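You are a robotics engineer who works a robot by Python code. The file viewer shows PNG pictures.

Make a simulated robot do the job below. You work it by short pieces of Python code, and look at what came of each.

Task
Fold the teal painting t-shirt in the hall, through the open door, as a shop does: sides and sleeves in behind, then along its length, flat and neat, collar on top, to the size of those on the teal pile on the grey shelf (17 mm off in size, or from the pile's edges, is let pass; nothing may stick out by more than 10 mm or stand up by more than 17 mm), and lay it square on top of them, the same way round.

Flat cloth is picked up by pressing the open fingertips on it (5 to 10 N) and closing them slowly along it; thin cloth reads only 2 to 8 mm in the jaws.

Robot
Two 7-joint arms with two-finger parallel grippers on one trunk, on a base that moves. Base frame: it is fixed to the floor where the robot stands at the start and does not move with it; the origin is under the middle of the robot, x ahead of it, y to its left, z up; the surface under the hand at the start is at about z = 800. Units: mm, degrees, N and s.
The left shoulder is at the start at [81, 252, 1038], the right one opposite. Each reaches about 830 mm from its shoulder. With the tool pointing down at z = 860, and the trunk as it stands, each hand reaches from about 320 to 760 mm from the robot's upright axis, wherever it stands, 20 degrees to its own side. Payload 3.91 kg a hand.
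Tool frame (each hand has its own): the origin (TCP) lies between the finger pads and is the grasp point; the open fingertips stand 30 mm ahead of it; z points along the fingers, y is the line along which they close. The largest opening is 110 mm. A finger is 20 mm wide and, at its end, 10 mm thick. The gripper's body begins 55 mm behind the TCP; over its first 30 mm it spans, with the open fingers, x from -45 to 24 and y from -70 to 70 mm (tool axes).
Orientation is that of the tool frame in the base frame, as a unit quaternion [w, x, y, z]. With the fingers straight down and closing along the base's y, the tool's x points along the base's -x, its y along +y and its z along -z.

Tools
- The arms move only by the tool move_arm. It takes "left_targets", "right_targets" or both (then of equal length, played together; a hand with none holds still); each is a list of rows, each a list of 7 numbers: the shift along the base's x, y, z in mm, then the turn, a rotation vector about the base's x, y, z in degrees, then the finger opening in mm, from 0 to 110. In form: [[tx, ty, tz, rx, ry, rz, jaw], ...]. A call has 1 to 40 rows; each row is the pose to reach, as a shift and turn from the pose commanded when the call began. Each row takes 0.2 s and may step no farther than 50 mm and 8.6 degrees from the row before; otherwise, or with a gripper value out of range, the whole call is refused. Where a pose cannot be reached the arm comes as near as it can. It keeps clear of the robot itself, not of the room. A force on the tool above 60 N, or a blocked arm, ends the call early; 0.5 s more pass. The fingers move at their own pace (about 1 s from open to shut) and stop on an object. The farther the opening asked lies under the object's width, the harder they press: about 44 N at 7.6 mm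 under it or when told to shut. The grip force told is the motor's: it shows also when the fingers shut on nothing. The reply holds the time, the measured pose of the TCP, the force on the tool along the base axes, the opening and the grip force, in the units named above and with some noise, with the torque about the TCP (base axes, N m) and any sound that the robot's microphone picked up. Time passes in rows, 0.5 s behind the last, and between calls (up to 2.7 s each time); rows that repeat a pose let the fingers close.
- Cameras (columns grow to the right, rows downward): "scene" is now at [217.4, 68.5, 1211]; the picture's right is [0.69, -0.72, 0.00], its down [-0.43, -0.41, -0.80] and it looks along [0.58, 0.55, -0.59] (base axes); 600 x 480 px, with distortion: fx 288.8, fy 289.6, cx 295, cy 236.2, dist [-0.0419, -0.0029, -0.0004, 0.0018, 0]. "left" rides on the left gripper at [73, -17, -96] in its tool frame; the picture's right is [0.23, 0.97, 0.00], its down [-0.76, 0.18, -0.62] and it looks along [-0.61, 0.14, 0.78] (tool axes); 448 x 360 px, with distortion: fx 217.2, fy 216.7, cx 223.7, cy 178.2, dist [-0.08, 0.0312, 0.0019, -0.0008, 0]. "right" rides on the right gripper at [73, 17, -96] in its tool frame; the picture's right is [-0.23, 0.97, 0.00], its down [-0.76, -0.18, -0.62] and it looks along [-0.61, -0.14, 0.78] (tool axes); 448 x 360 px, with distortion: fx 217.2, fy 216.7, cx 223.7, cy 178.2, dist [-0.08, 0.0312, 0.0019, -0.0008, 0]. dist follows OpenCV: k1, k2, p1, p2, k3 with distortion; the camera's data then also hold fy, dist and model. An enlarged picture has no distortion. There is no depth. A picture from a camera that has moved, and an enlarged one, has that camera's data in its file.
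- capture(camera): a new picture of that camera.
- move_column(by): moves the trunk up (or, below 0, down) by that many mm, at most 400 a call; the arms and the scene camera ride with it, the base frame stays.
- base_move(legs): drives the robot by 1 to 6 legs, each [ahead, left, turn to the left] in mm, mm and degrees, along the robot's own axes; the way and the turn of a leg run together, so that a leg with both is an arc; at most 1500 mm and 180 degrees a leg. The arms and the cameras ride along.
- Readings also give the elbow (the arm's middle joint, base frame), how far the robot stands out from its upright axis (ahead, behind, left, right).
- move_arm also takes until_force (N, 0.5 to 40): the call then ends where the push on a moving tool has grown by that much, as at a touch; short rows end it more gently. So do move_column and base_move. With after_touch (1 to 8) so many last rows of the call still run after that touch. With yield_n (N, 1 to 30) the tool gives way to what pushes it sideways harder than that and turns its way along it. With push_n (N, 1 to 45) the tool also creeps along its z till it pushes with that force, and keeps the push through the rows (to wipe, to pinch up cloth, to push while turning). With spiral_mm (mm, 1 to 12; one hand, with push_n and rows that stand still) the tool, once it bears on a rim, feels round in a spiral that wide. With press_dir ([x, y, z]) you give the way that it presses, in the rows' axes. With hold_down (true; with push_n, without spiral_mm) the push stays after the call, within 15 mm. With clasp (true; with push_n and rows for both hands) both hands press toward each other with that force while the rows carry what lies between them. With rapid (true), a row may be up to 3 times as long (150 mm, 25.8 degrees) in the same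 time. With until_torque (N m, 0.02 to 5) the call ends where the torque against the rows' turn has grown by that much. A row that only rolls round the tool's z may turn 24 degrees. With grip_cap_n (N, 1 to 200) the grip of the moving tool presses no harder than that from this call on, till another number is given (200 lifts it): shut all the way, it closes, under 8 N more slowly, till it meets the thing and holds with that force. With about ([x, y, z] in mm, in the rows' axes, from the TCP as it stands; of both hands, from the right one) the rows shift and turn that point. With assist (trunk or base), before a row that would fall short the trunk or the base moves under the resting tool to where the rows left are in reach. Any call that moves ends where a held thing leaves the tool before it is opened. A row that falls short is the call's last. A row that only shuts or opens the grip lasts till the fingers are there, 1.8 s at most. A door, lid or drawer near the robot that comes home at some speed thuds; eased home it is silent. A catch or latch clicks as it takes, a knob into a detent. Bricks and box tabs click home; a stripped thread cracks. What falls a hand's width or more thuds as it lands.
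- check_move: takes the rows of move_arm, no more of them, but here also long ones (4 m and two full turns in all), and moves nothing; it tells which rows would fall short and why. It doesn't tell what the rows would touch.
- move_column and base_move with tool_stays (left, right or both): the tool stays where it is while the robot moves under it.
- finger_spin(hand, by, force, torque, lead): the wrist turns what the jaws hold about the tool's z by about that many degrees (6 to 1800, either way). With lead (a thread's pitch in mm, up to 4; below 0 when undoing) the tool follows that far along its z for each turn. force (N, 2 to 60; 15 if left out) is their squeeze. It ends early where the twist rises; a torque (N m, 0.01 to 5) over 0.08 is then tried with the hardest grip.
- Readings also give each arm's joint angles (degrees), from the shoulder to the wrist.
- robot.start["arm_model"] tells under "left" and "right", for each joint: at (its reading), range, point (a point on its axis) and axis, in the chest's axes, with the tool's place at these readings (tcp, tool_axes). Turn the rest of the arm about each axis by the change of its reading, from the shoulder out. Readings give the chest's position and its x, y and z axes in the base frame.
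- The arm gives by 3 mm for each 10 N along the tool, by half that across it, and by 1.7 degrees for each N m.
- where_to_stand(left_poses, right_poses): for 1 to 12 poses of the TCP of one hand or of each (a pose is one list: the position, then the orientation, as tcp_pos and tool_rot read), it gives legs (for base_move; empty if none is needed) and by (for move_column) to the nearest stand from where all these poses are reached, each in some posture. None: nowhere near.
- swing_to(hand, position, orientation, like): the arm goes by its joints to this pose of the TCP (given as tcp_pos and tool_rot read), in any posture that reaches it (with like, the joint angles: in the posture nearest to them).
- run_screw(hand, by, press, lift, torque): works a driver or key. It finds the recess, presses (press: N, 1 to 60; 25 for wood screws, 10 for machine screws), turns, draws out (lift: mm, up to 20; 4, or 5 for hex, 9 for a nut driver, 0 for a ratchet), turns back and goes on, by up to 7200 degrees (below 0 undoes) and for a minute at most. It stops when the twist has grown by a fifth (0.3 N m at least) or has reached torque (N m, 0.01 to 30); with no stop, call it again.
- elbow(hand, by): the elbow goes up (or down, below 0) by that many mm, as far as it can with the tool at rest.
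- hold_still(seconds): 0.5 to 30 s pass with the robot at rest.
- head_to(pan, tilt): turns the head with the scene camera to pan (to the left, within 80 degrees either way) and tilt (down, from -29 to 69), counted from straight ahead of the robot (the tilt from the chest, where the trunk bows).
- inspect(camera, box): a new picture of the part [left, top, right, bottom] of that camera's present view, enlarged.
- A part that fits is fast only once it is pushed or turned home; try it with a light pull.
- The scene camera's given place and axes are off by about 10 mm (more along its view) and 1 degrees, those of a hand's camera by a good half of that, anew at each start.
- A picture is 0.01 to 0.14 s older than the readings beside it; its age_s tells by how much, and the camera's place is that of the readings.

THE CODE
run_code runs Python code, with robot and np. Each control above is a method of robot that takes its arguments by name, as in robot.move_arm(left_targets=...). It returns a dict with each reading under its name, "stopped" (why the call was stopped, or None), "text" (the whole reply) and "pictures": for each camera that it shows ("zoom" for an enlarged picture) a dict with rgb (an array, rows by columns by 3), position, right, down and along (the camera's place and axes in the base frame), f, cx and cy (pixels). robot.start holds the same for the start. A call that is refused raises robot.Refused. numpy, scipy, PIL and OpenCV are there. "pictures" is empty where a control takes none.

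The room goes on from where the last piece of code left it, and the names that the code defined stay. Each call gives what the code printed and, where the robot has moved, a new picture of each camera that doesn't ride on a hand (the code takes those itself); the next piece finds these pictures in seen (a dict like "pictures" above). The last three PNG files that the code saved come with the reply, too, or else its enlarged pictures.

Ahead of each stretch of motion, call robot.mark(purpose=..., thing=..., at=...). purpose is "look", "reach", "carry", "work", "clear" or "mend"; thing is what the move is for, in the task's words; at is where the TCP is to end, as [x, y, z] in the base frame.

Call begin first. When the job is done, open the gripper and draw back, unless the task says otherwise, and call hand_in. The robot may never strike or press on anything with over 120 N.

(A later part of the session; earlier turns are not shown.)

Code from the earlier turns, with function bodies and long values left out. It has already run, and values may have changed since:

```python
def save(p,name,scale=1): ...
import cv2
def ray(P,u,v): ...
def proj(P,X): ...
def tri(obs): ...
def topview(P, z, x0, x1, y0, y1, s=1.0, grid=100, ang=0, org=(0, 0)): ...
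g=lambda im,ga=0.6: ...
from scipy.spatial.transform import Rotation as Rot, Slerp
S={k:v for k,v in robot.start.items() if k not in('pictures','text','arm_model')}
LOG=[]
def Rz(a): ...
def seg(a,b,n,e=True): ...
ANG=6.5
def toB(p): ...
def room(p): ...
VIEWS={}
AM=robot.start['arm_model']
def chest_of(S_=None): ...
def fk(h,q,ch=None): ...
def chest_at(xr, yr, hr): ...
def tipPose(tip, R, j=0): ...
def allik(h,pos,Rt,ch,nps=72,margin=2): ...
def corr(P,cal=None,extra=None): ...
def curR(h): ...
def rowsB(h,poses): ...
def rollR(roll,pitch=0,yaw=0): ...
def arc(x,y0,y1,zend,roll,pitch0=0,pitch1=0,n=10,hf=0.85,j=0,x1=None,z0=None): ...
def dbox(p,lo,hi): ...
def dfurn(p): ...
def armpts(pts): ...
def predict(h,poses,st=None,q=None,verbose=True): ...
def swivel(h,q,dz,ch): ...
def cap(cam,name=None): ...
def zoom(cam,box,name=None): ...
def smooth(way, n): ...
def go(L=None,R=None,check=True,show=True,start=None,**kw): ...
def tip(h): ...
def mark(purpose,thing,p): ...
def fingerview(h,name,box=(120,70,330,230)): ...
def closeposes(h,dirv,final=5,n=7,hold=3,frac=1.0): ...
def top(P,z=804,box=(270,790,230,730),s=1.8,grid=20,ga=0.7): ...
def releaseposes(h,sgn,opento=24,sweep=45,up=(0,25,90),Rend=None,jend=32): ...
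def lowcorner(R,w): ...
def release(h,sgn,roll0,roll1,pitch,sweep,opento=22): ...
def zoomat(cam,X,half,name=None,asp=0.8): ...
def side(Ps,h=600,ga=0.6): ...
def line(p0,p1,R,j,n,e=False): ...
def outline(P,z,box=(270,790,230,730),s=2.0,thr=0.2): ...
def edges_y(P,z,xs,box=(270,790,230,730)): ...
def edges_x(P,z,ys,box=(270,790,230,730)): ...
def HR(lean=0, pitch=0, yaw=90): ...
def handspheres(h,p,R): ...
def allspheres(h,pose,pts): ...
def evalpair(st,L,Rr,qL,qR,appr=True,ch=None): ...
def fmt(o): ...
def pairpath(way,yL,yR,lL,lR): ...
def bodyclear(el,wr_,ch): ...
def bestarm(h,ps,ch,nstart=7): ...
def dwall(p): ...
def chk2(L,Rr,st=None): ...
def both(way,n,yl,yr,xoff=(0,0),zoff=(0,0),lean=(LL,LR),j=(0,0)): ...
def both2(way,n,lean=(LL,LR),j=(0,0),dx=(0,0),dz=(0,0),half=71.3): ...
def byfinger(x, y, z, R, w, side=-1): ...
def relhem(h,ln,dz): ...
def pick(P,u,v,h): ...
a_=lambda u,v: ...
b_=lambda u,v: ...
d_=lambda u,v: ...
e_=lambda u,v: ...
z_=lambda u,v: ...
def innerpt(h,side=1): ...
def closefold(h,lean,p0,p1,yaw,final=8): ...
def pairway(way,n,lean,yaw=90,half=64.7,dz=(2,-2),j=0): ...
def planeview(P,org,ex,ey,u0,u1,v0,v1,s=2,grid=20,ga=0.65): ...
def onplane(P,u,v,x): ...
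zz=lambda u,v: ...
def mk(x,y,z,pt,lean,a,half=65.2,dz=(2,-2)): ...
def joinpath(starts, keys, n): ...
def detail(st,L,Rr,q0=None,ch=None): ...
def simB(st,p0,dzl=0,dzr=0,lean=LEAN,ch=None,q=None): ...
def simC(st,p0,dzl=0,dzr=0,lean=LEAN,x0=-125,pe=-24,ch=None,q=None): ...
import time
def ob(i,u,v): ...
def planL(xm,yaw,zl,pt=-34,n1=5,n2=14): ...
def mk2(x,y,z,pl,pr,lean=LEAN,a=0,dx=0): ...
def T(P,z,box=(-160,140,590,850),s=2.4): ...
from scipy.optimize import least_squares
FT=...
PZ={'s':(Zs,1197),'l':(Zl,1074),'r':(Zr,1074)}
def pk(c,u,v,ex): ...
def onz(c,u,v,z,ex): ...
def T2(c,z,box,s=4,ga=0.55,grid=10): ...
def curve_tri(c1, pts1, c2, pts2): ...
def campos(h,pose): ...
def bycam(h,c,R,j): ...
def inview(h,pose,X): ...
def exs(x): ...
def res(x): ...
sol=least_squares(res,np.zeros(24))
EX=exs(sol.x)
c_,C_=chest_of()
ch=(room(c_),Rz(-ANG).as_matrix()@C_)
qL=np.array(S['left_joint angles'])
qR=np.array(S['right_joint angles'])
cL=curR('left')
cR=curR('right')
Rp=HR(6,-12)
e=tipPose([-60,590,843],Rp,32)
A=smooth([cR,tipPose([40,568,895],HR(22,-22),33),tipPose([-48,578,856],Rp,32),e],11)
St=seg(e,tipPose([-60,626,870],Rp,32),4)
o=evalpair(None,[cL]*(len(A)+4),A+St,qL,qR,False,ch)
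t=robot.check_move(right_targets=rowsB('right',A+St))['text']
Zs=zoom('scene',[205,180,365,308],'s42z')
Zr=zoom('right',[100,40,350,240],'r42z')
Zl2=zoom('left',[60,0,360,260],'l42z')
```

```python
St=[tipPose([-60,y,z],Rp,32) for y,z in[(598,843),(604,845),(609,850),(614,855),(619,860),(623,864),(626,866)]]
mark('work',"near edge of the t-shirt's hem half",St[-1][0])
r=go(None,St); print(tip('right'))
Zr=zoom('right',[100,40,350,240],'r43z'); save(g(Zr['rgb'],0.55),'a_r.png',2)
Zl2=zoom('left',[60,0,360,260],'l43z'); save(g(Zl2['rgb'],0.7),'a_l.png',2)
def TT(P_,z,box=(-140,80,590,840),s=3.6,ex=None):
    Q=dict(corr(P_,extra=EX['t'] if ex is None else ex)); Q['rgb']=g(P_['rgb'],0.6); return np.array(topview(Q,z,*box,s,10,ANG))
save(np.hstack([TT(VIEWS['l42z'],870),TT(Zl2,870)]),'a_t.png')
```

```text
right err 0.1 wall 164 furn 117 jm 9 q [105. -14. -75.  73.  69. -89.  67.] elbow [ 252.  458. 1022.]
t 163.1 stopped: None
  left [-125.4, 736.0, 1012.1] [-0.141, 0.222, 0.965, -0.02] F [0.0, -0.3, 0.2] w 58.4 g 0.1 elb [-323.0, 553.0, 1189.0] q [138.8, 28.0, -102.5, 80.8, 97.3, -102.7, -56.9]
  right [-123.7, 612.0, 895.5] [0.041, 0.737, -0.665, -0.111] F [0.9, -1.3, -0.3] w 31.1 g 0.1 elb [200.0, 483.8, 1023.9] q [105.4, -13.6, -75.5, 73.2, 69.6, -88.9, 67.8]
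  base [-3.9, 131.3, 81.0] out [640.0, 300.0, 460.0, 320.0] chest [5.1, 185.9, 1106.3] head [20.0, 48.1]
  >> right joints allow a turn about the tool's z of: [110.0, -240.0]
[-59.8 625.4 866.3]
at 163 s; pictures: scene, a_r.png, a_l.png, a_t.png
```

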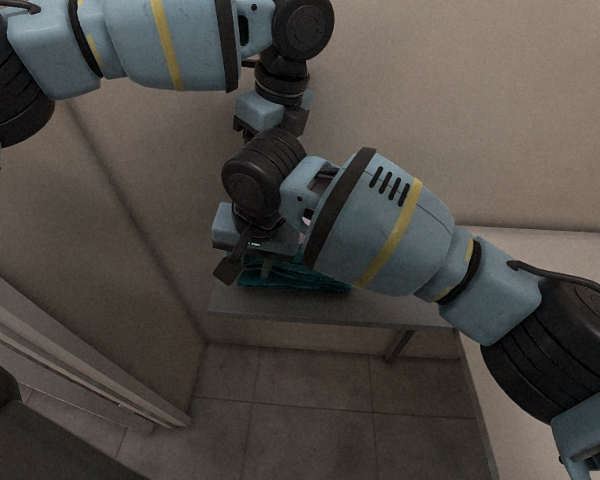

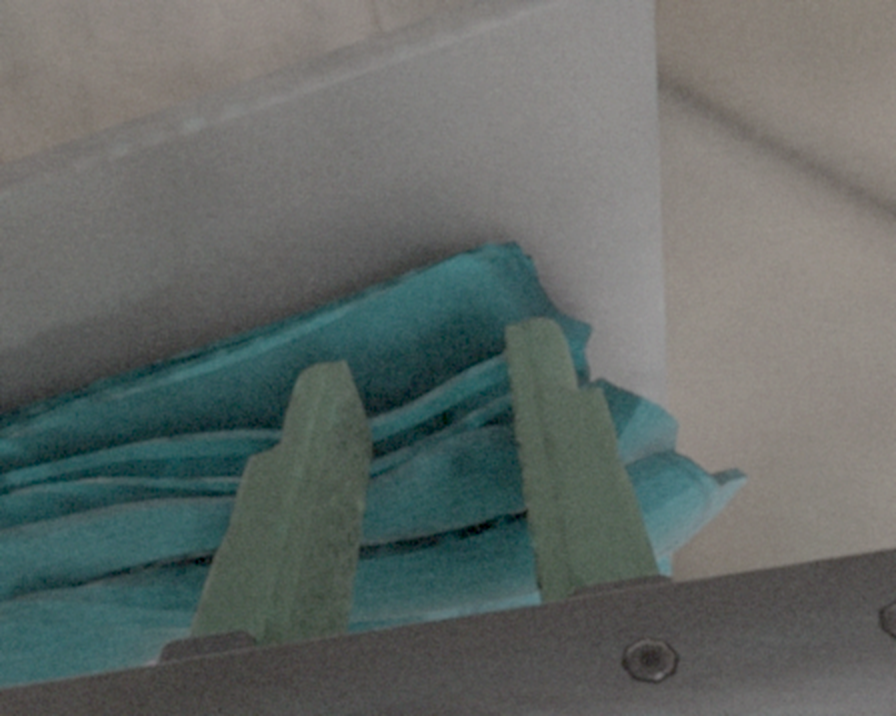

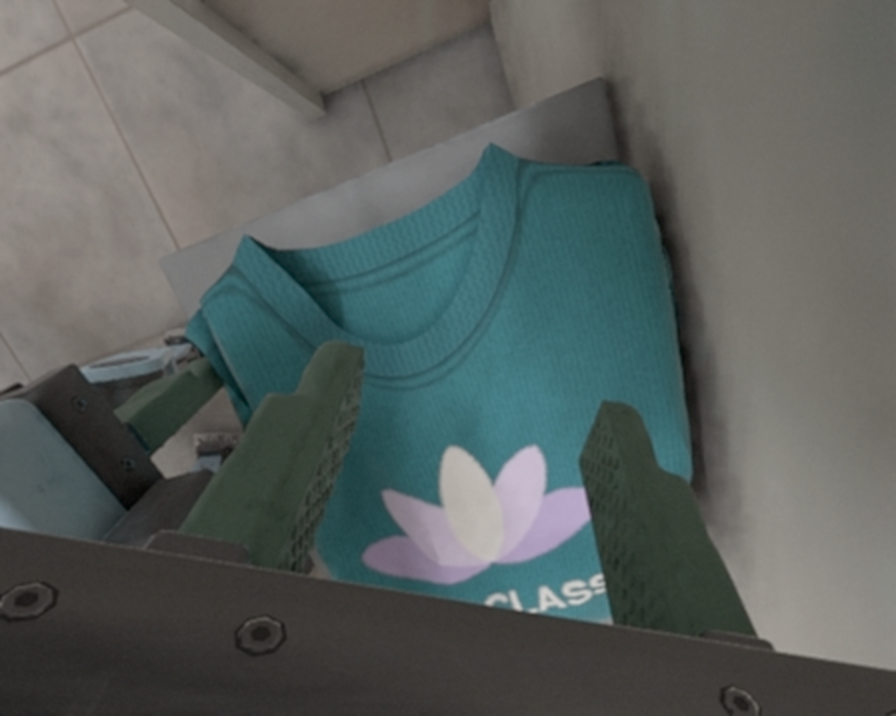

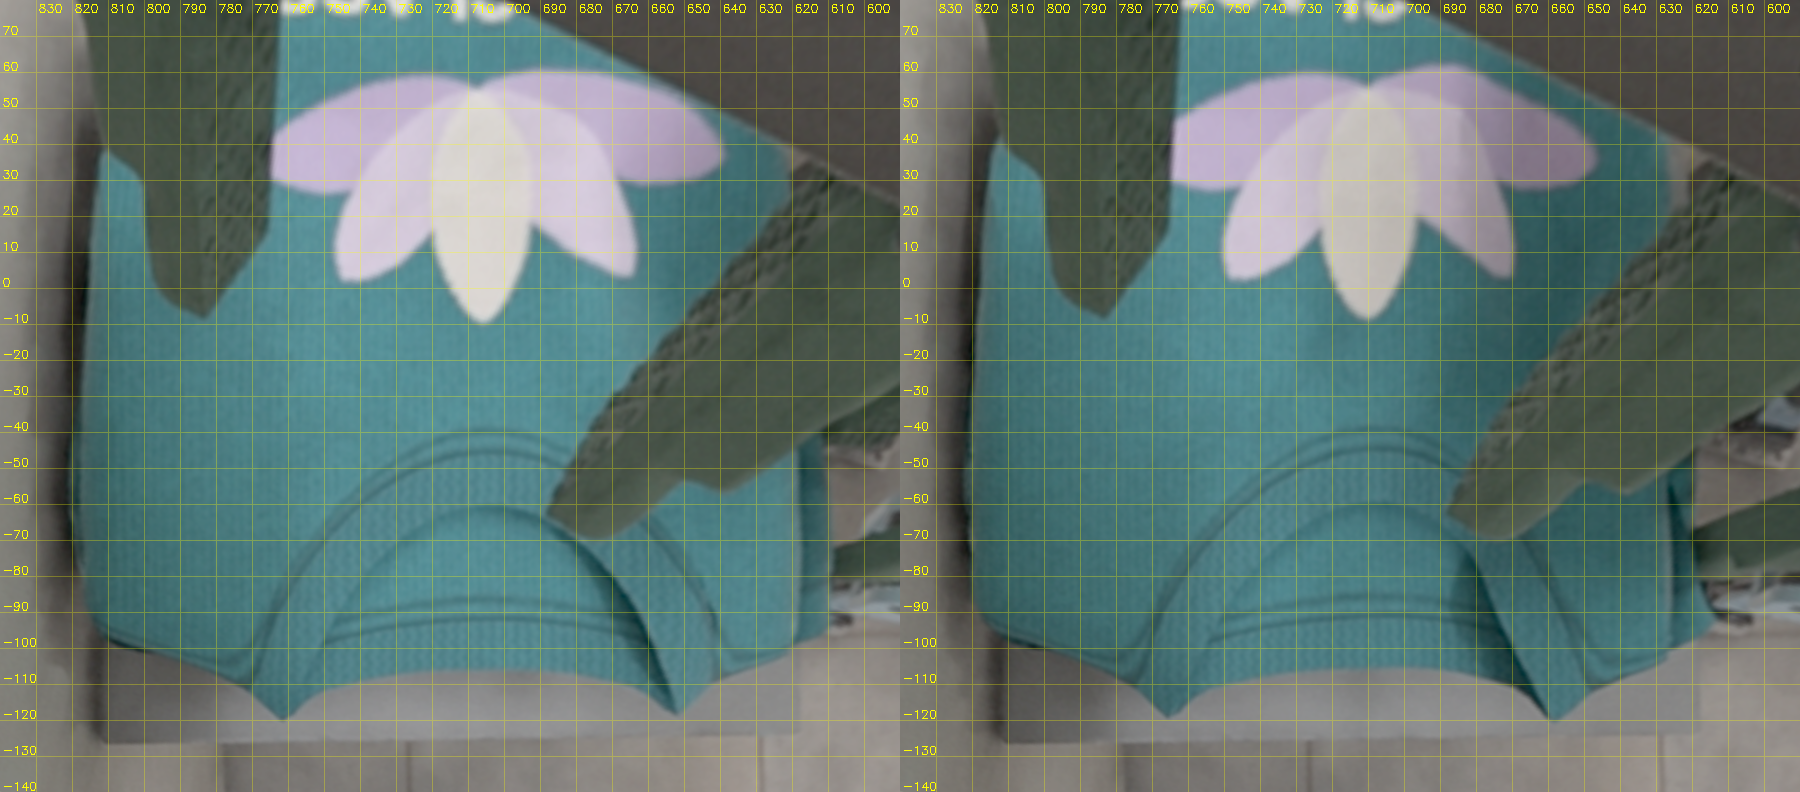

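```python
cR=curR('right'); cR=(cR[0],cR[1],32)
B=smooth([cR,tipPose([-58,606,863],Rp,32),tipPose([-30,570,872],HR(14,-18),32),tipPose([20,545,880],HR(28,-28),32)],8)
mark('clear',"near edge of the t-shirt's hem half",B[-1][0])
r=go(None,B); print(tip('right'))
Zs=zoom('scene',[215,180,365,300],'s44z'); save(g(Zs['rgb'],0.55),'a_s.png',2)
Pr=cap('right','r44'); save(g(Pr['rgb'],0.55),'a_r.png',2)
Zl2=zoom('left',[60,0,360,260],'l44z')
save(np.hstack([TT(VIEWS['l42z'],870),TT(Zl2,870)]),'a_t.png')
```

```text
right err 0.3 wall 178 furn 77 jm 11 q [ 95.  14. -77. 125.  45. -81.  94.] elbow [406. 410. 964.]
t 165.4 stopped: None
  left [-125.2, 735.9, 1012.0] [-0.141, 0.222, 0.965, -0.02] F [0.0, 0.0, 0.3] w 58.4 g 0.1 elb [-324.1, 553.1, 1189.1] q [138.9, 28.0, -102.5, 80.8, 97.4, -102.8, -56.9]
  right [-26.7, 532.0, 903.7] [-0.021, -0.665, 0.669, 0.33] F [1.0, -2.7, -1.1] w 31.1 g 0.0 elb [356.9, 453.0, 961.9] q [95.0, 14.2, -76.7, 124.5, 45.3, -81.2, 93.3]
  base [-3.9, 131.3, 81.0] out [640.0, 300.0, 460.0, 380.0] chest [5.4, 186.0, 1105.5] head [20.0, 48.1]
  >> right joints allow a turn about the tool's z of: [120.0, -300.0]
[ 21.2 545.5 880.3]
at 165 s; pictures: scene, a_s.png, a_r.png, a_t.png
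```

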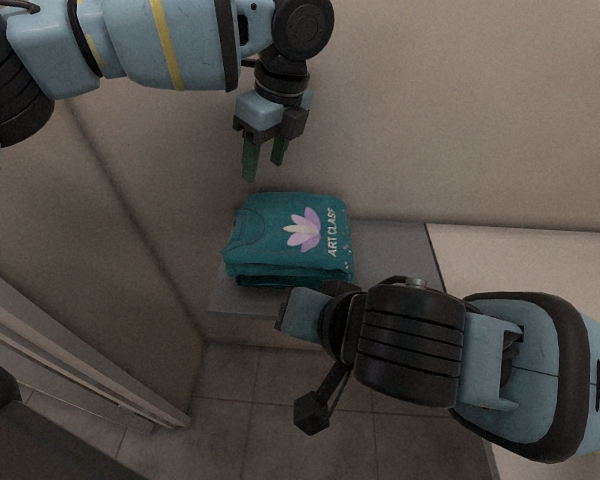

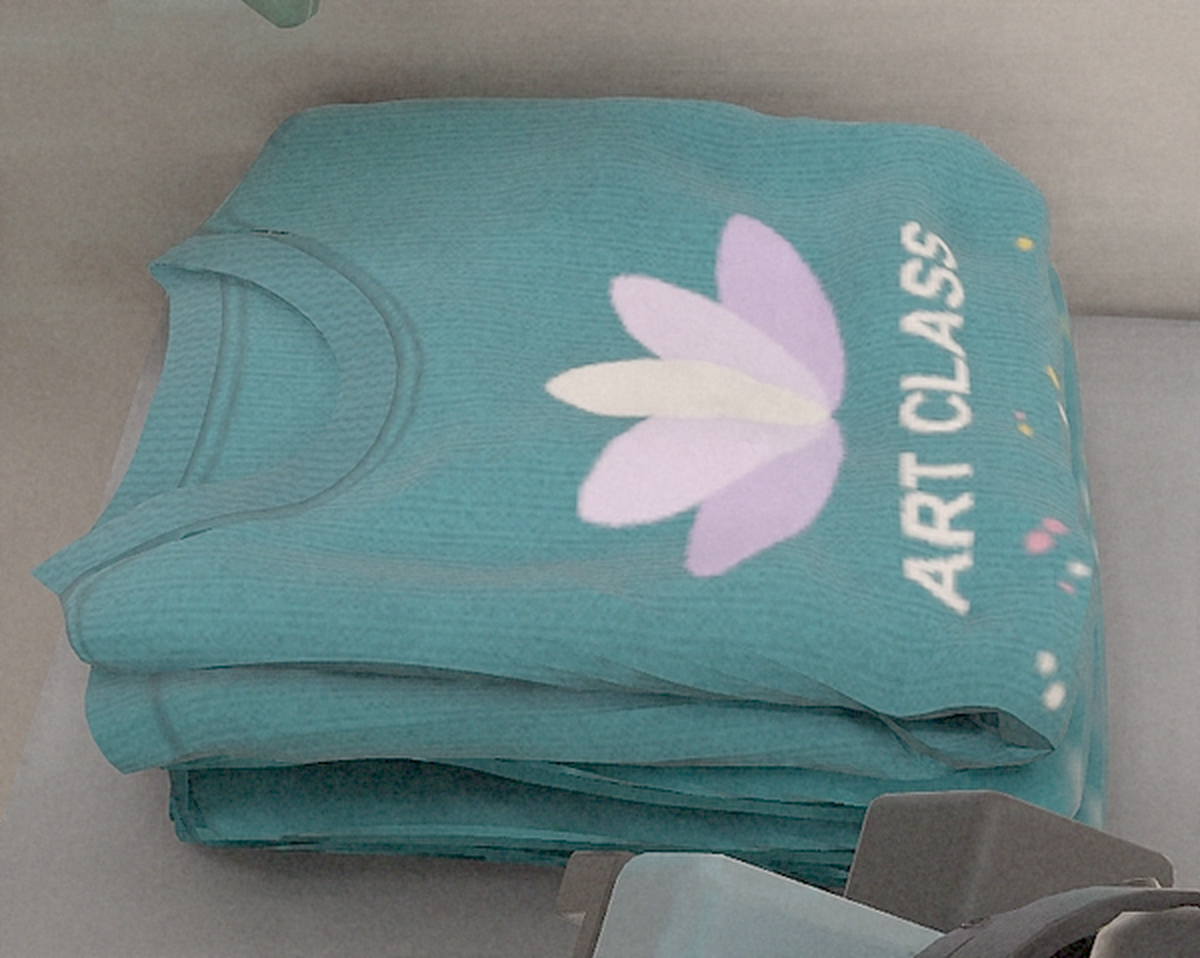

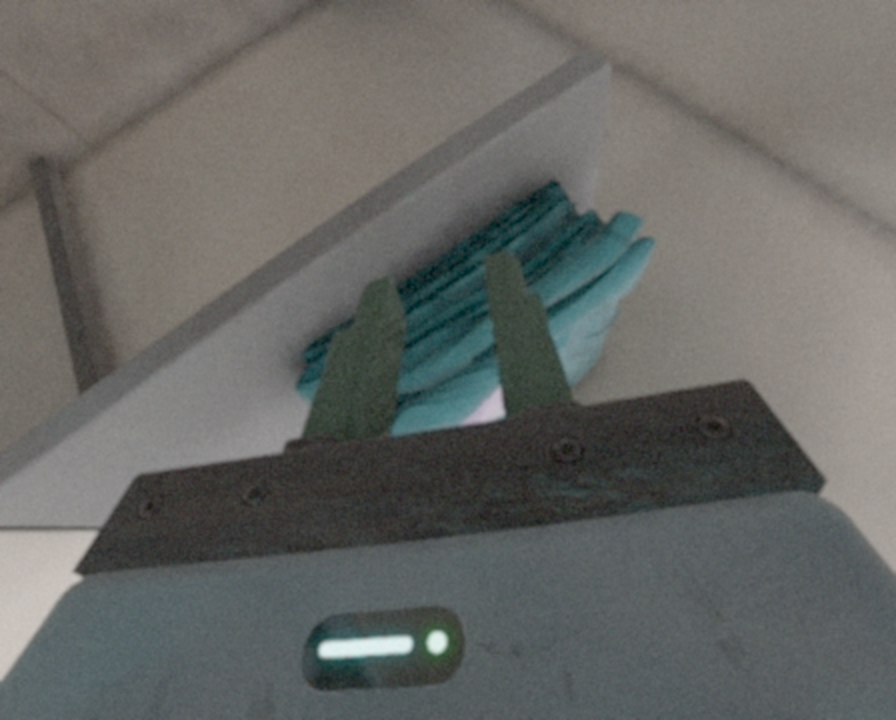

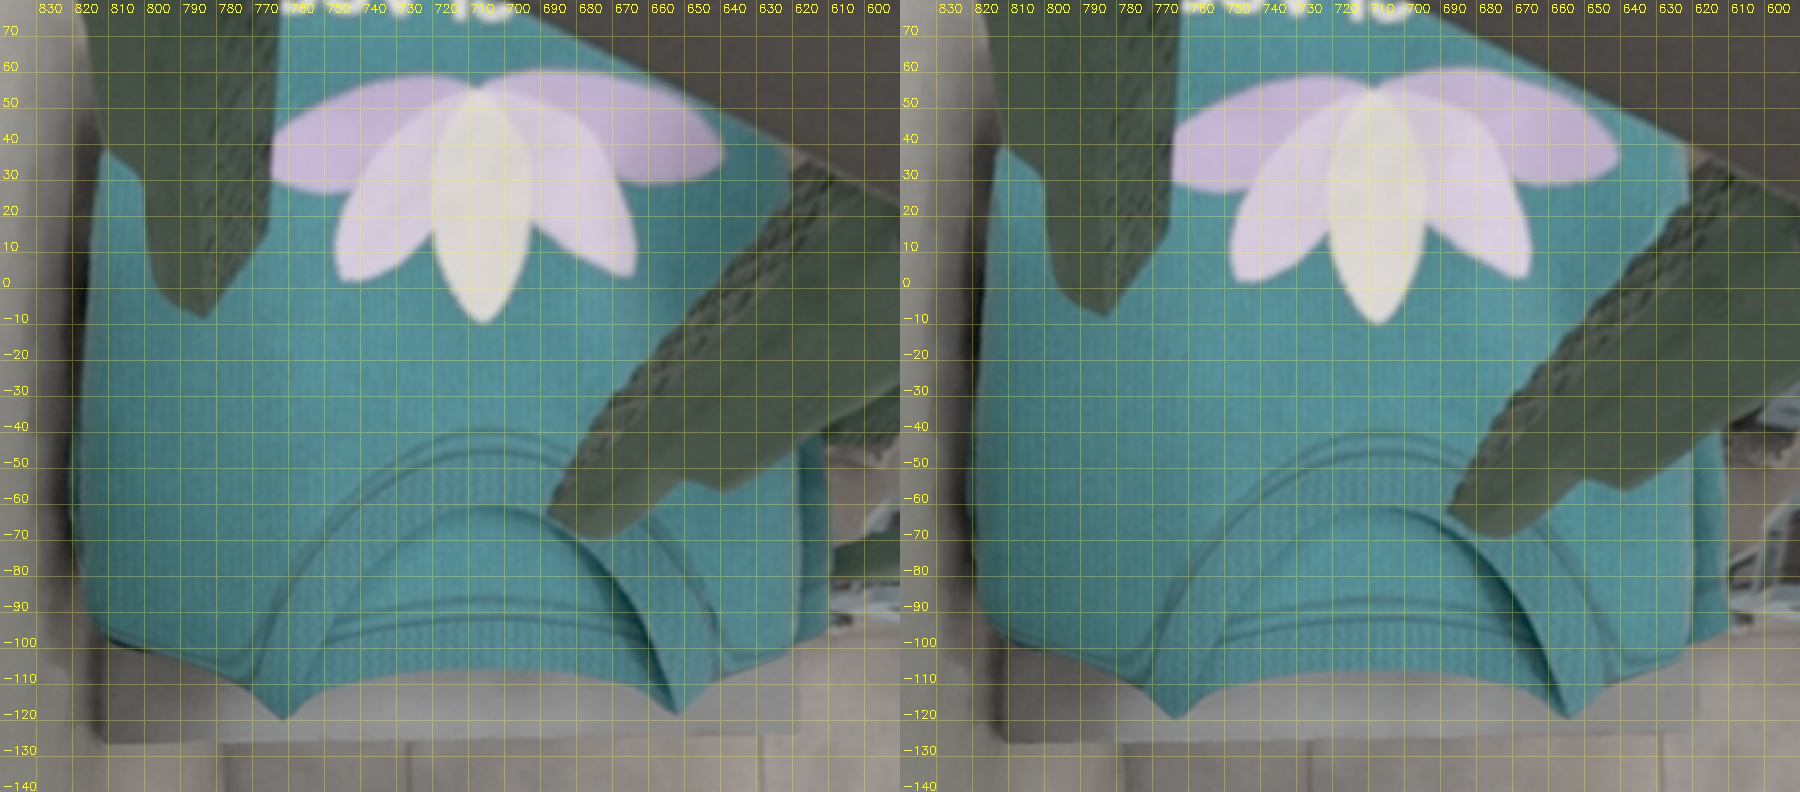

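```python
ks=['s6','s17','s19','s21','s23','s26','s27','s28','s30']
ims=[]
for k in ks:
    V=VIEWS[k]; im=np.array(top(V,804,box=(260,800,200,760),s=1.15,grid=50,ga=0.6)); cv2.putText(im,k+' t=%.0f'%V['S']['time_s'],(10,im.shape[0]-10),0,0.8,(255,255,255),2); ims.append(im)
save(np.vstack([np.hstack(ims[i:i+3]) for i in(0,3,6)]),'a_hist.png')
for i,l in enumerate(LOG):
    if 'left_tcp_pos' in l: print(i,l['time_s'],np.round(room(l['left_tcp_pos'])),l['left_width'],np.round(room(l['right_tcp_pos'])),l['right_width'],l['robot x, y, heading'],l.get('stopped'))
```

```text
0 8.7 [ 312.  342. 1058.] 109.9 [ 489. -298.  985.] 59.8 [-3.6, 3.5, -0.2] None
1 9.9 [ 312.  342. 1058.] 109.9 [ 489. -298.  985.] 59.8 [-3.6, 3.5, -0.2] None
2 12.3 [ 102.  628. 1058.] 109.9 [631. 227. 985.] 59.8 [43.7, 173.1, 37.2] None
3 14.1 [ 102.  628. 1058.] 109.9 [631. 227. 985.] 59.8 [43.7, 173.3, 37.3] None
4 16.0 [ 102.  628. 1058.] 109.9 [631. 227. 985.] 59.8 [43.7, 173.3, 37.3] None
5 17.4 [  66.  559. 1058.] 109.9 [596. 159. 986.] 59.8 [15.0, 99.7, 37.4] None
6 21.6 [352. 409. 960.] 109.9 [596. 160. 985.] 59.8 [14.9, 99.4, 37.4] None
7 22.9 [372. 315. 935.] 50.0 [596. 160. 985.] 59.8 [14.9, 99.4, 37.4] None
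8 25.7 [ 62. 510. 935.] 50.0 [319. 599. 985.] 59.8 [20.6, 108.5, 91.7] None
9 27.6 [ 62. 510. 936.] 50.0 [319. 599. 985.] 59.8 [20.6, 108.5, 91.7] None
10 30.2 [346. 439. 935.] 50.0 [590. 319. 985.] 59.8 [17.6, 177.1, 46.0] None
11 32.2 [346. 439. 935.] 50.0 [590. 318. 985.] 59.8 [17.7, 177.3, 46.0] None
12 33.2 [346. 439. 936.] 50.0 [590. 319. 985.] 59.8 [17.7, 177.3, 46.0] None
13 35.3 [315. 280. 843.] 33.2 [620. 203. 843.] 32.9 [17.7, 177.3, 46.0] None
14 36.9 [316. 288. 831.] 30.1 [620. 206. 831.] 31.8 [17.7, 177.3, 46.0] None
15 43.9 [316. 300. 831.] 3.5 [620. 219. 831.] 4.9 [17.7, 177.2, 46.0] None
16 48.1 [316. 392. 836.] 3.1 [611. 462. 837.] 4.2 [17.7, 177.3, 46.0] None
17 51.2 [321. 462. 930.] 32.2 [587. 511. 944.] 31.5 [17.6, 177.2, 46.0] None
18 55.7 [325. 484. 920.] 32.2 [602. 526. 925.] 31.5 [17.7, 177.3, 46.0] None
19 57.1 [251. 568. 920.] 32.2 [508. 678. 925.] 31.5 [23.5, 198.6, 60.6] None
20 58.7 [323. 585. 844.] 26.2 [610. 651. 844.] 28.3 [23.5, 198.7, 60.6] None
21 60.3 [323. 580. 833.] 26.2 [612. 649. 831.] 28.3 [23.5, 198.8, 60.6] None
22 67.0 [323. 569. 833.] 4.9 [612. 637. 831.] 4.2 [23.5, 198.7, 60.6] None
23 71.1 [322. 494. 839.] 4.5 [607. 411. 846.] 3.8 [23.5, 198.8, 60.6] None
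24 75.8 [330. 440. 931.] 30.4 [610. 310. 935.] 56.3 [23.5, 198.7, 60.6] None
25 77.9 [353. 158. 930.] 30.4 [ 514. -106.  935.] 56.3 [-29.8, 110.9, 26.7] None
26 79.2 [352. 157. 930.] 30.4 [ 513. -107.  935.] 56.3 [-30.1, 110.6, 26.7] None
27 83.9 [329. 515. 865.] 33.6 [ 513. -107.  935.] 56.3 [-30.1, 110.6, 26.7] None
28 89.0 [329. 515. 865.] 33.6 [334. 304. 906.] 56.3 [-30.1, 110.6, 26.7] None
29 90.8 [329. 518. 849.] 33.6 [323. 369. 849.] 33.6 [-30.1, 110.6, 26.7] None
30 92.7 [329. 517. 837.] 33.6 [322. 368. 834.] 33.6 [-30.1, 110.6, 26.7] None
31 95.2 [341. 518. 836.] 2.4 [334. 367. 833.] 3.8 [-30.1, 110.6, 26.7] None
32 98.6 [ 342.  518. 1051.] 2.4 [ 335.  367. 1049.] 3.8 [-30.1, 110.6, 26.7] None
33 103.3 [575. 504. 860.] 2.4 [569. 351. 855.] 3.8 [-30.1, 110.6, 26.7] None
34 108.0 [583. 511. 929.] 42.7 [579. 328. 929.] 44.1 [-30.1, 110.6, 26.7] None
35 109.7 [627. 553. 929.] 42.7 [632. 370. 929.] 44.1 [31.4, 126.8, 29.6] None
36 111.5 [597. 461. 856.] 0.0 [539. 273. 912.] 46.9 [31.6, 126.9, 29.6] None
37 112.9 [597. 462. 851.] 0.0 [539. 273. 912.] 46.9 [31.6, 126.9, 29.6] None
38 114.6 [521. 503. 915.] 44.1 [499. 323. 912.] 46.9 [31.6, 126.9, 29.6] None
39 115.9 [483. 496. 871.] 38.1 [477. 356. 869.] 40.9 [31.6, 126.9, 29.6] None
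40 118.3 [483. 496. 843.] 38.1 [476. 356. 837.] 40.9 [31.6, 126.9, 29.6] None
41 121.8 [502. 493. 846.] 6.3 [495. 355. 838.] 7.0 [31.6, 126.9, 29.6] None
42 125.0 [ 492.  500. 1079.] 5.9 [ 493.  359. 1071.] 7.0 [31.6, 126.9, 29.6] None
43 127.4 [ 492.  501. 1138.] 5.9 [ 493.  360. 1130.] 7.0 [31.6, 126.9, 29.6] None
44 131.1 [  -5.  715. 1139.] 5.6 [ 105.  628. 1132.] 6.3 [-3.8, 131.4, 81.0] None
45 135.6 [-107.  777. 1088.] 5.6 [-110.  637. 1079.] 6.3 [-3.8, 131.3, 81.0] None
46 141.4 [ -14.  774. 1002.] 5.6 [-18. 635. 993.] 6.3 [-3.9, 131.3, 81.0] None
47 143.9 [ 81. 776. 911.] 5.6 [ 80. 635. 902.] 6.3 [-3.9, 131.3, 81.0] None
48 147.3 [102. 770. 904.] 5.6 [104. 630. 894.] 6.3 [-3.9, 131.3, 81.0] None
49 154.6 [127. 753. 971.] 33.6 [164. 569. 943.] 34.3 [-3.9, 131.3, 81.0] None
50 158.6 [ -42.  746. 1012.] 58.4 [164. 569. 943.] 34.3 [-3.9, 131.3, 81.0] None
51 161.2 [ -41.  746. 1012.] 58.4 [-54. 587. 872.] 31.1 [-3.9, 131.3, 81.0] None
52 163.1 [ -41.  745. 1012.] 58.4 [-54. 622. 896.] 31.1 [-3.9, 131.3, 81.0] None
53 165.4 [ -41.  745. 1012.] 58.4 [ 34. 532. 904.] 31.1 [-3.9, 131.3, 81.0] None
at 165 s; pictures: a_hist.png
```

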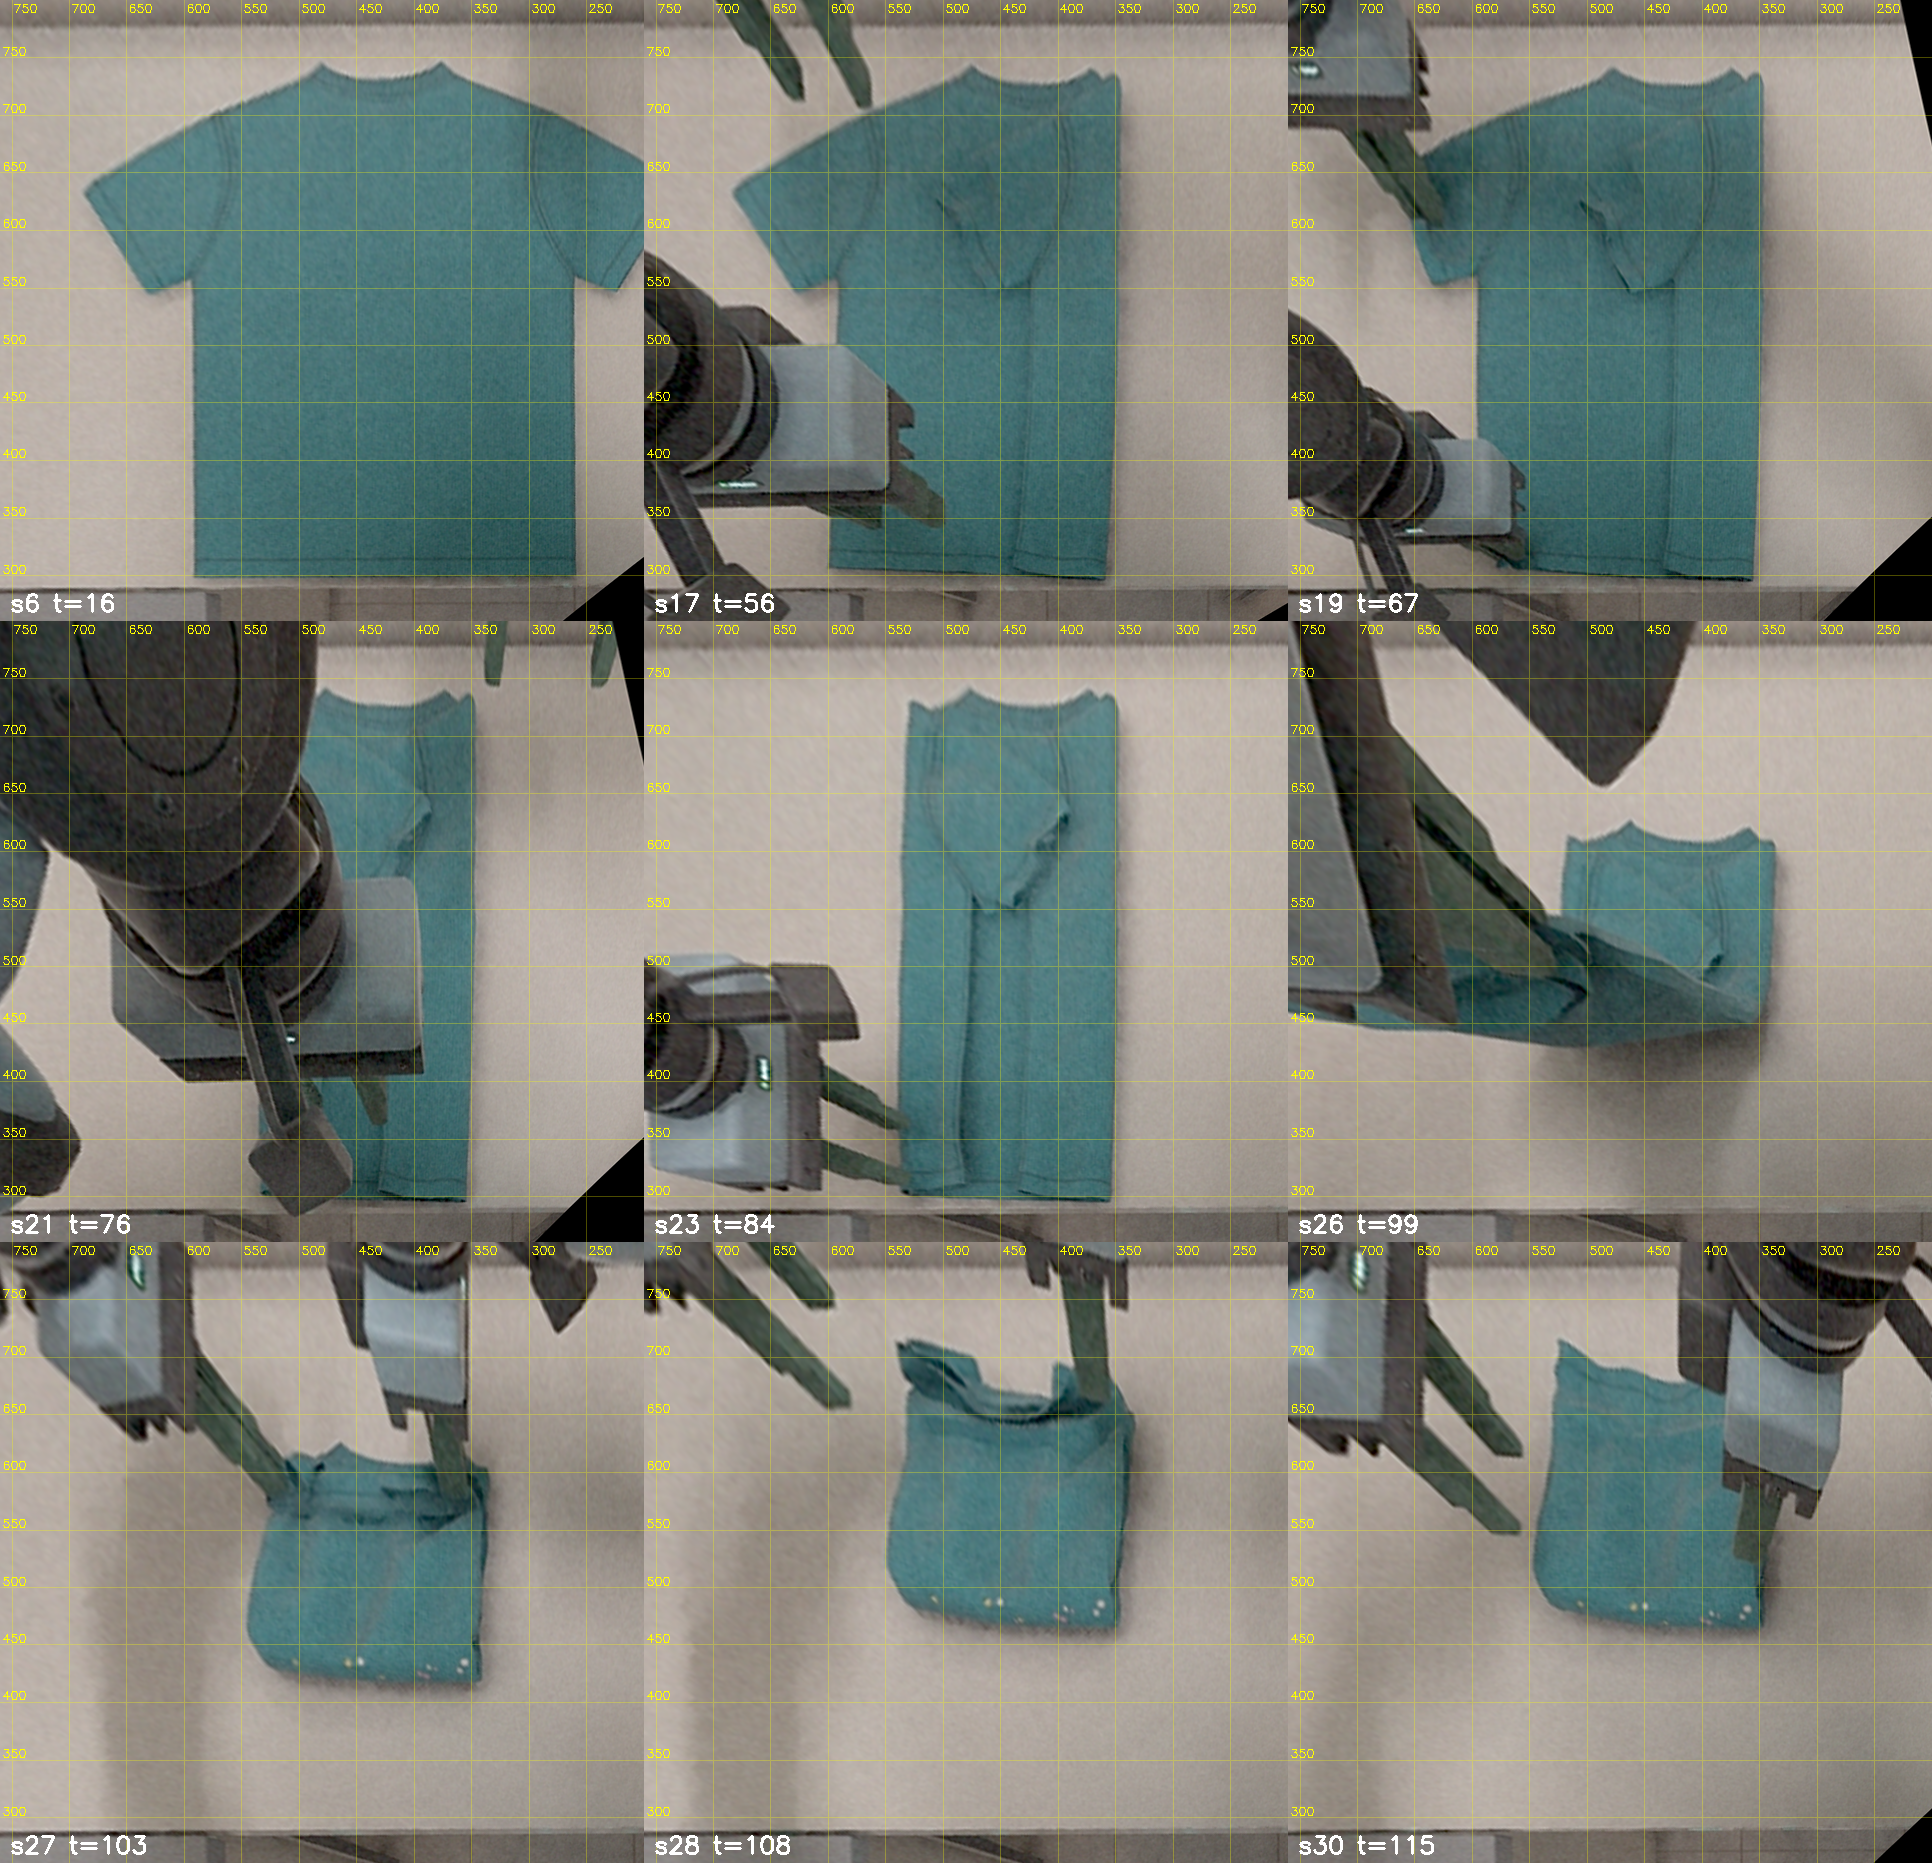

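```python
qL0=np.array([153.6,27.9,-117.1,84.4,87.9,-104.9,55.4]); qR0=np.array([112.5,-15.8,-64.6,88.8,44.6,-82.0,90.7])
def endsol(h,pose,ch,qref):
    o=allik(h,pose[0],pose[1],ch,nps=72)
    if len(o)==0: return []
    o=o[(np.sign(o[:,5])==np.sign(qref[5]))&(np.abs(o[:,:3]-qref[:3]).max(1)<80)]
    out=[]; lo,hi=np.array(AM[h]['range']).T
    for s in o:
        q=s[:7]; p,R,pts,_=fk(h,q,ch); c,r=allspheres(h,pose,pts)
        out.append(dict(q=q,c=c,r=r,wall=(dwall(c)-r).min(),furn=(dfurn(c[-6:])-r[-6:]).min(),body=bodyclear(pts[3][None],pts[5],ch)[0],jm=np.minimum(q-lo,hi-q).min(),el=pts[3]))
    return [a for a in out if a['jm']>2]
def pairbest(PL,PR,ch):
    A=[a for a in endsol('left',PL,ch,qL0) if a['wall']>15 and a['furn']>25]; B=[b for b in endsol('right',PR,ch,qR0) if b['wall']>15 and b['furn']>25 and b['body']>55]
    best=None
    for a in A:
        for b in B:
            d=(np.linalg.norm(a['c'][:,None]-b['c'][None],axis=2)-a['r'][:,None]-b['r'][None]).min()
            sc=min(d+10,a['wall']-10)
            if best is None or sc>best[0]: best=(sc,d,a,b)
    return best,len(A),len(B)
t0=time.time()
for st in[(11,131,74.5),(35,140,76),(40,170,82),(50,210,85),(30,110,80),(20,180,70)]:
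    ch_=chest_at(*st)
    for pl_,pr_ in[(-20,-20),(-10,-15),(0,-10),(0,0),(10,0)]:
        PL,PR=mk2(-88,713,880,pl_,pr_,lean=(16,38)); b,na,nb=pairbest(PL,PR,ch_)
        print(st,pl_,pr_,na,nb,None if b is None else f"pair {b[1]:.0f} wall {b[2]['wall']:.0f} elL {np.round(b[2]['el'])} qL {np.round(b[2]['q'])} qR {np.round(b[3]['q'])}")
print(time.time()-t0)
```

```text
(11, 131, 74.5) -20 -20 14 23 pair 12 wall 36 elL [-287.  589. 1154.] qL [ 134.   33. -112.   91.   80.  -89.   71.] qR [ 146.  -20. -121.   92.   62.  -42.  127.]
(11, 131, 74.5) -10 -15 6 20 pair 11 wall 35 elL [-288.  569. 1222.] qL [ 149.   31. -134.   95.   95.  -65.   71.] qR [ 142.  -20. -116.   90.   65.  -50.  117.]
(11, 131, 74.5) 0 -10 0 17 None
(11, 131, 74.5) 0 0 0 7 None
(11, 131, 74.5) 10 0 0 7 None
(35, 140, 76) -20 -20 14 21 pair 12 wall 33 elL [-290.  588. 1140.] qL [ 131.   36. -108.   94.   76.  -92.   70.] qR [ 141.  -20. -117.   91.   61.  -48.  125.]
(35, 140, 76) -10 -15 5 18 pair 11 wall 37 elL [-283.  566. 1227.] qL [ 151.   32. -136.   98.   94.  -64.   71.] qR [ 137.  -20. -112.   89.   62.  -56.  116.]
(35, 140, 76) 0 -10 2 14 pair 11 wall 21 elL [-302.  552. 1241.] qL [ 156.   35. -142.  100.  100.  -51.   68.] qR [ 133.  -20. -108.   86.   62.  -65.  109.]
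Traceback (most recent call last):
  File "code115", line 24, in <module>
    PL,PR=mk2(-88,713,880,pl_,pr_,lean=(16,38)); b,na,nb=pairbest(PL,PR,ch_)
                                                         ~~~~~~~~^^^^^^^^^^^
  File "code115", line 12, in pairbest
    A=[a for a in endsol('left',PL,ch,qL0) if a['wall']>15 and a['furn']>25]; B=[b for b in endsol('right',PR,ch,qR0) if b['wall']>15 and b['furn']>25 and b['body']>55]
                                                                                            ~~~~~~^^^^^^^^^^^^^^^^^^^
  File "code115", line 4, in endsol
    if len(o)==0: return []
       ~~~^^^
TypeError: object of type 'NoneType' has no len()
at 165 s; pictures: none, as the robot has not moved
```

```python
def endsol(h,pose,ch,qref):
    o=allik(h,pose[0],pose[1],ch,nps=72)
    if o is None or len(o)==0: return []
    o=o[(np.sign(o[:,5])==np.sign(qref[5]))&(np.abs(o[:,:3]-qref[:3]).max(1)<80)]
    out=[]; lo,hi=np.array(AM[h]['range']).T
    for s in o:
        q=s[:7]; p,R,pts,_=fk(h,q,ch); c,r=allspheres(h,pose,pts)
        out.append(dict(q=q,c=c,r=r,wall=(dwall(c)-r).min(),furn=(dfurn(c[-6:])-r[-6:]).min(),body=bodyclear(pts[3][None],pts[5],ch)[0],jm=np.minimum(q-lo,hi-q).min(),el=pts[3]))
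    return [a for a in out if a['jm']>2]
print([AM[h]['range'] for h in('left','right')])
for st in[(40,170,76),(40,170,82),(50,210,78),(50,210,85),(30,110,80),(60,240,75)]:
    ch_=chest_at(*st)
    for pl_,pr_ in[(-10,-15),(0,-10),(0,0),(10,0)]:
        PL,PR=mk2(-88,713,880,pl_,pr_,lean=(16,38)); b,na,nb=pairbest(PL,PR,ch_)
        print(st,pl_,pr_,na,nb,None if b is None else f"pair {b[1]:.0f} wall {b[2]['wall']:.0f} elL {np.round(b[2]['el'])} qL {np.round(b[2]['q'])} qR {np.round(b[3]['q'])}")
```

```text
[[[-66.0, 170.0], [-23.0, 147.0], [-147.0, 147.0], [2.0, 144.0], [-164.0, 164.0], [-115.0, 115.0], [-172.0, 172.0]], [[-66.0, 170.0], [-23.0, 147.0], [-147.0, 147.0], [2.0, 144.0], [-164.0, 164.0], [-115.0, 115.0], [-172.0, 172.0]]]
(40, 170, 76) -10 -15 3 18 pair 11 wall 32 elL [-291.  587. 1235.] qL [ 153.   34. -137.  105.   92.  -64.   76.] qR [ 138.  -20. -111.   94.   60.  -60.  121.]
(40, 170, 76) 0 -10 0 14 None
(40, 170, 76) 0 0 0 0 None
(40, 170, 76) 10 0 0 0 None
(40, 170, 82) -10 -15 7 23 pair 11 wall 36 elL [-287.  572. 1227.] qL [ 149.   26. -132.   98.   94.  -65.   72.] qR [ 148.  -19. -119.   99.   65.  -53.  132.]
(40, 170, 82) 0 -10 2 22 pair 11 wall 29 elL [-294.  555. 1257.] qL [ 156.   26. -142.  101.  103.  -48.   69.] qR [ 147.  -20. -117.   96.   69.  -57.  125.]
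(40, 170, 82) 0 0 2 15 pair 12 wall 29 elL [-294.  555. 1257.] qL [ 156.   26. -142.  101.  103.  -48.   69.] qR [ 134.  -20. -107.   90.   65.  -78.  109.]
(40, 170, 82) 10 0 0 15 None
(50, 210, 78) -10 -15 3 0 None
(50, 210, 78) 0 -10 0 0 None
(50, 210, 78) 0 0 0 0 None
(50, 210, 78) 10 0 0 0 None
(50, 210, 85) -10 -15 4 20 pair 11 wall 36 elL [-287.  590. 1244.] qL [ 152.   24. -133.  105.   94.  -62.   77.] qR [ 142.  -16. -113.  106.   60.  -65.  135.]
(50, 210, 85) 0 -10 2 21 pair 11 wall 32 elL [-291.  571. 1274.] qL [ 159.   24. -144.  108.  102.  -45.   73.] qR [ 141.  -17. -111.  103.   64.  -70.  129.]
(50, 210, 85) 0 0 2 12 pair 12 wall 32 elL [-291.  571. 1274.] qL [ 159.   24. -144.  108.  102.  -45.   73.] qR [ 134.  -20. -107.   97.   65.  -82.  117.]
(50, 210, 85) 10 0 0 12 None
(30, 110, 80) -10 -15 18 23 pair 11 wall 32 elL [-291.  540. 1170.] qL [ 137.   29. -117.   84.   88.  -74.   63.] qR [ 145.  -20. -122.   88.   69.  -46.  120.]
(30, 110, 80) 0 -10 7 20 pair 11 wall 37 elL [-286.  522. 1228.] qL [ 150.   26. -139.   87.  107.  -52.   59.] qR [ 141.  -19. -118.   85.   70.  -54.  112.]
(30, 110, 80) 0 0 7 13 pair 12 wall 37 elL [-286.  522. 1228.] qL [ 150.   26. -139.   87.  107.  -52.   59.] qR [ 132.  -21. -109.   78.   66.  -71.   98.]
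(30, 110, 80) 10 0 1 13 pair 11 wall 21 elL [-302.  513. 1238.] qL [ 153.   29. -145.   89.  117.  -40.   52.] qR [ 132.  -21. -109.   78.   66.  -71.   98.]
(60, 240, 75) -10 -15 1 0 None
(60, 240, 75) 0 -10 0 0 None
(60, 240, 75) 0 0 0 0 None
(60, 240, 75) 10 0 0 0 None
at 165 s; pictures: none, as the robot has not moved
```

```python
c_,C_=chest_of(); ch=(room(c_),Rz(-ANG).as_matrix()@C_)
qL=np.array(S['left_joint angles']); qR=np.array(S['right_joint angles']); cL=curR('left'); cR=curR('right')
RL,RR=HR(16,-36),HR(37,-40); J=46
gl=np.array([88,777,873.]); gr=np.array([93,650,875.])
dL=RL.apply([0,0,1]); dR=RR.apply([0,0,1])
eL=tipPose(gl-26*dL,RL,J); eR=tipPose(gr-26*dR,RR,J); n=20
L=smooth([cL,tipPose([50,728,985],Slerp([0,1],Rot.concatenate([cL[1],RL]))(0.6),50),tipPose(gl-60*dL+[-8,0,8],HR(16,-30,84),J),eL],n)
R_=smooth([cR,tipPose([95,555,905],HR(34,-36),40),tipPose(gr-65*dR,RR,J),eR],n)
o=evalpair(None,L,R_,qL,qR,False,ch); print(fmt(o),np.round(o['left']['q']),np.round(o['right']['q']))
L2=seg(eL,tipPose(gl,RL,J),3); R2=seg(eR,tipPose(gr,RR,J),3)
print(chk2(L+L2,R_+R2)); print(fmt(evalpair(None,L+L2,R_+R2,qL,qR,False,ch)))
for a in R_[::2]: print(np.round(a[0]+a[1].apply([0,0,30])),end=' ')
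```

```text
l err 0 jm 11 wall 29 furn 152 body 133 | r err 0 jm 11 wall 191 furn 64 body 96 | pair 9 [ 126.  -12. -116.   40.   85. -102.   58.] [ 90.  29. -69. 119.  45. -59.  83.]
every row is in reach
l err 0 jm 11 wall 29 furn 132 body 133 | r err 0 jm 11 wall 175 furn 56 body 96 | pair 4
[ 27. 546. 882.] [ 42. 547. 887.] [ 60. 548. 893.] [ 79. 551. 899.] [ 95. 555. 905.] [111. 570. 910.] [123. 594. 913.] [126. 613. 915.] [120. 624. 907.] [111. 632. 895.]
at 165 s; pictures: scene
```

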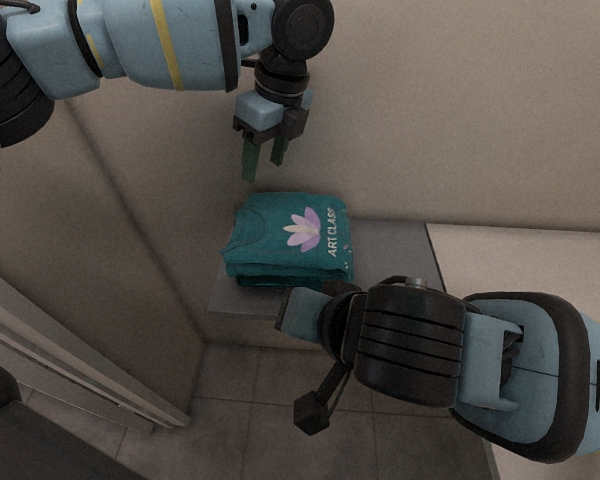

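```python
mark('mend','fold of the t-shirt, whose hem half spread too wide',(eL[0]+eR[0])/2)
r=go(L,R_); print(tip('left'),tip('right'))
def overlay(h,P_,pose,sc=2,ga=0.6,col=(255,255,0)):
    im=cv2.resize(g(P_['rgb'],ga),None,fx=sc,fy=sc,interpolation=cv2.INTER_CUBIC); Pc=corr(P_)
    for ps,c_ in((curR(h),(255,0,0)),(pose,col)):
        for sd in(1,-1):
            w=ps[2]/2; pts=np.array([[-8,sd*w,30],[8,sd*w,30],[8,sd*(w+9),30],[-8,sd*(w+9),30]]); X=np.array([toB(ps[0]+ps[1].apply(p)) for p in pts])
            cv2.polylines(im,[np.int32((proj(Pc,X)+.5)*sc)],True,c_,1)
    return im
Zl=zoom('left',[110,50,340,234],'l45z'); Zr=zoom('right',[110,50,340,234],'r45z')
save(np.hstack([overlay('left',Zl,L2[-1]),overlay('right',Zr,R2[-1])]),'a_h.png')
Zs=zoom('scene',[260,170,410,300],'s45z'); im=overlay('right',Zs,R2[-1]); save(im,'a_s.png')
```

```text
left err 0.1 wall 38 furn 152 jm 11 q [ 126.  -12. -116.   40.   85. -102.   58.] elbow [ -32.  549. 1117.]
  right err 0.2 wall 212 furn 64 jm 11 q [ 90.  29. -69. 119.  45. -59.  83.] elbow [479. 353. 951.]
t 170.0 stopped: None
  left [32.7, 770.1, 916.3] [0.139, 0.673, -0.66, -0.303] F [-0.4, -0.2, 0.8] w 46.5 g 0.1 elb [-96.0, 543.1, 1114.0] q [125.6, -12.0, -114.2, 39.9, 82.5, -102.7, 58.3]
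  right [50.2, 626.8, 909.5] [-0.042, -0.594, 0.674, 0.437] F [1.2, -2.9, -1.4] w 46.2 g 0.2 elb [434.9, 407.0, 951.8] q [90.0, 29.2, -69.4, 118.3, 45.5, -58.9, 82.9]
  base [-3.9, 131.3, 81.0] out [680.0, 300.0, 320.0, 460.0] chest [5.3, 186.0, 1105.4] head [20.0, 48.1]
  >> left joints allow a turn about the tool's z of: [230.0, -110.0]
  >> right joints allow a turn about the tool's z of: [140.0, -360.0]
[102.8 769.8 893. ] [105.5 635.1 891.1]
at 170 s; pictures: scene, a_h.png, a_s.png
```

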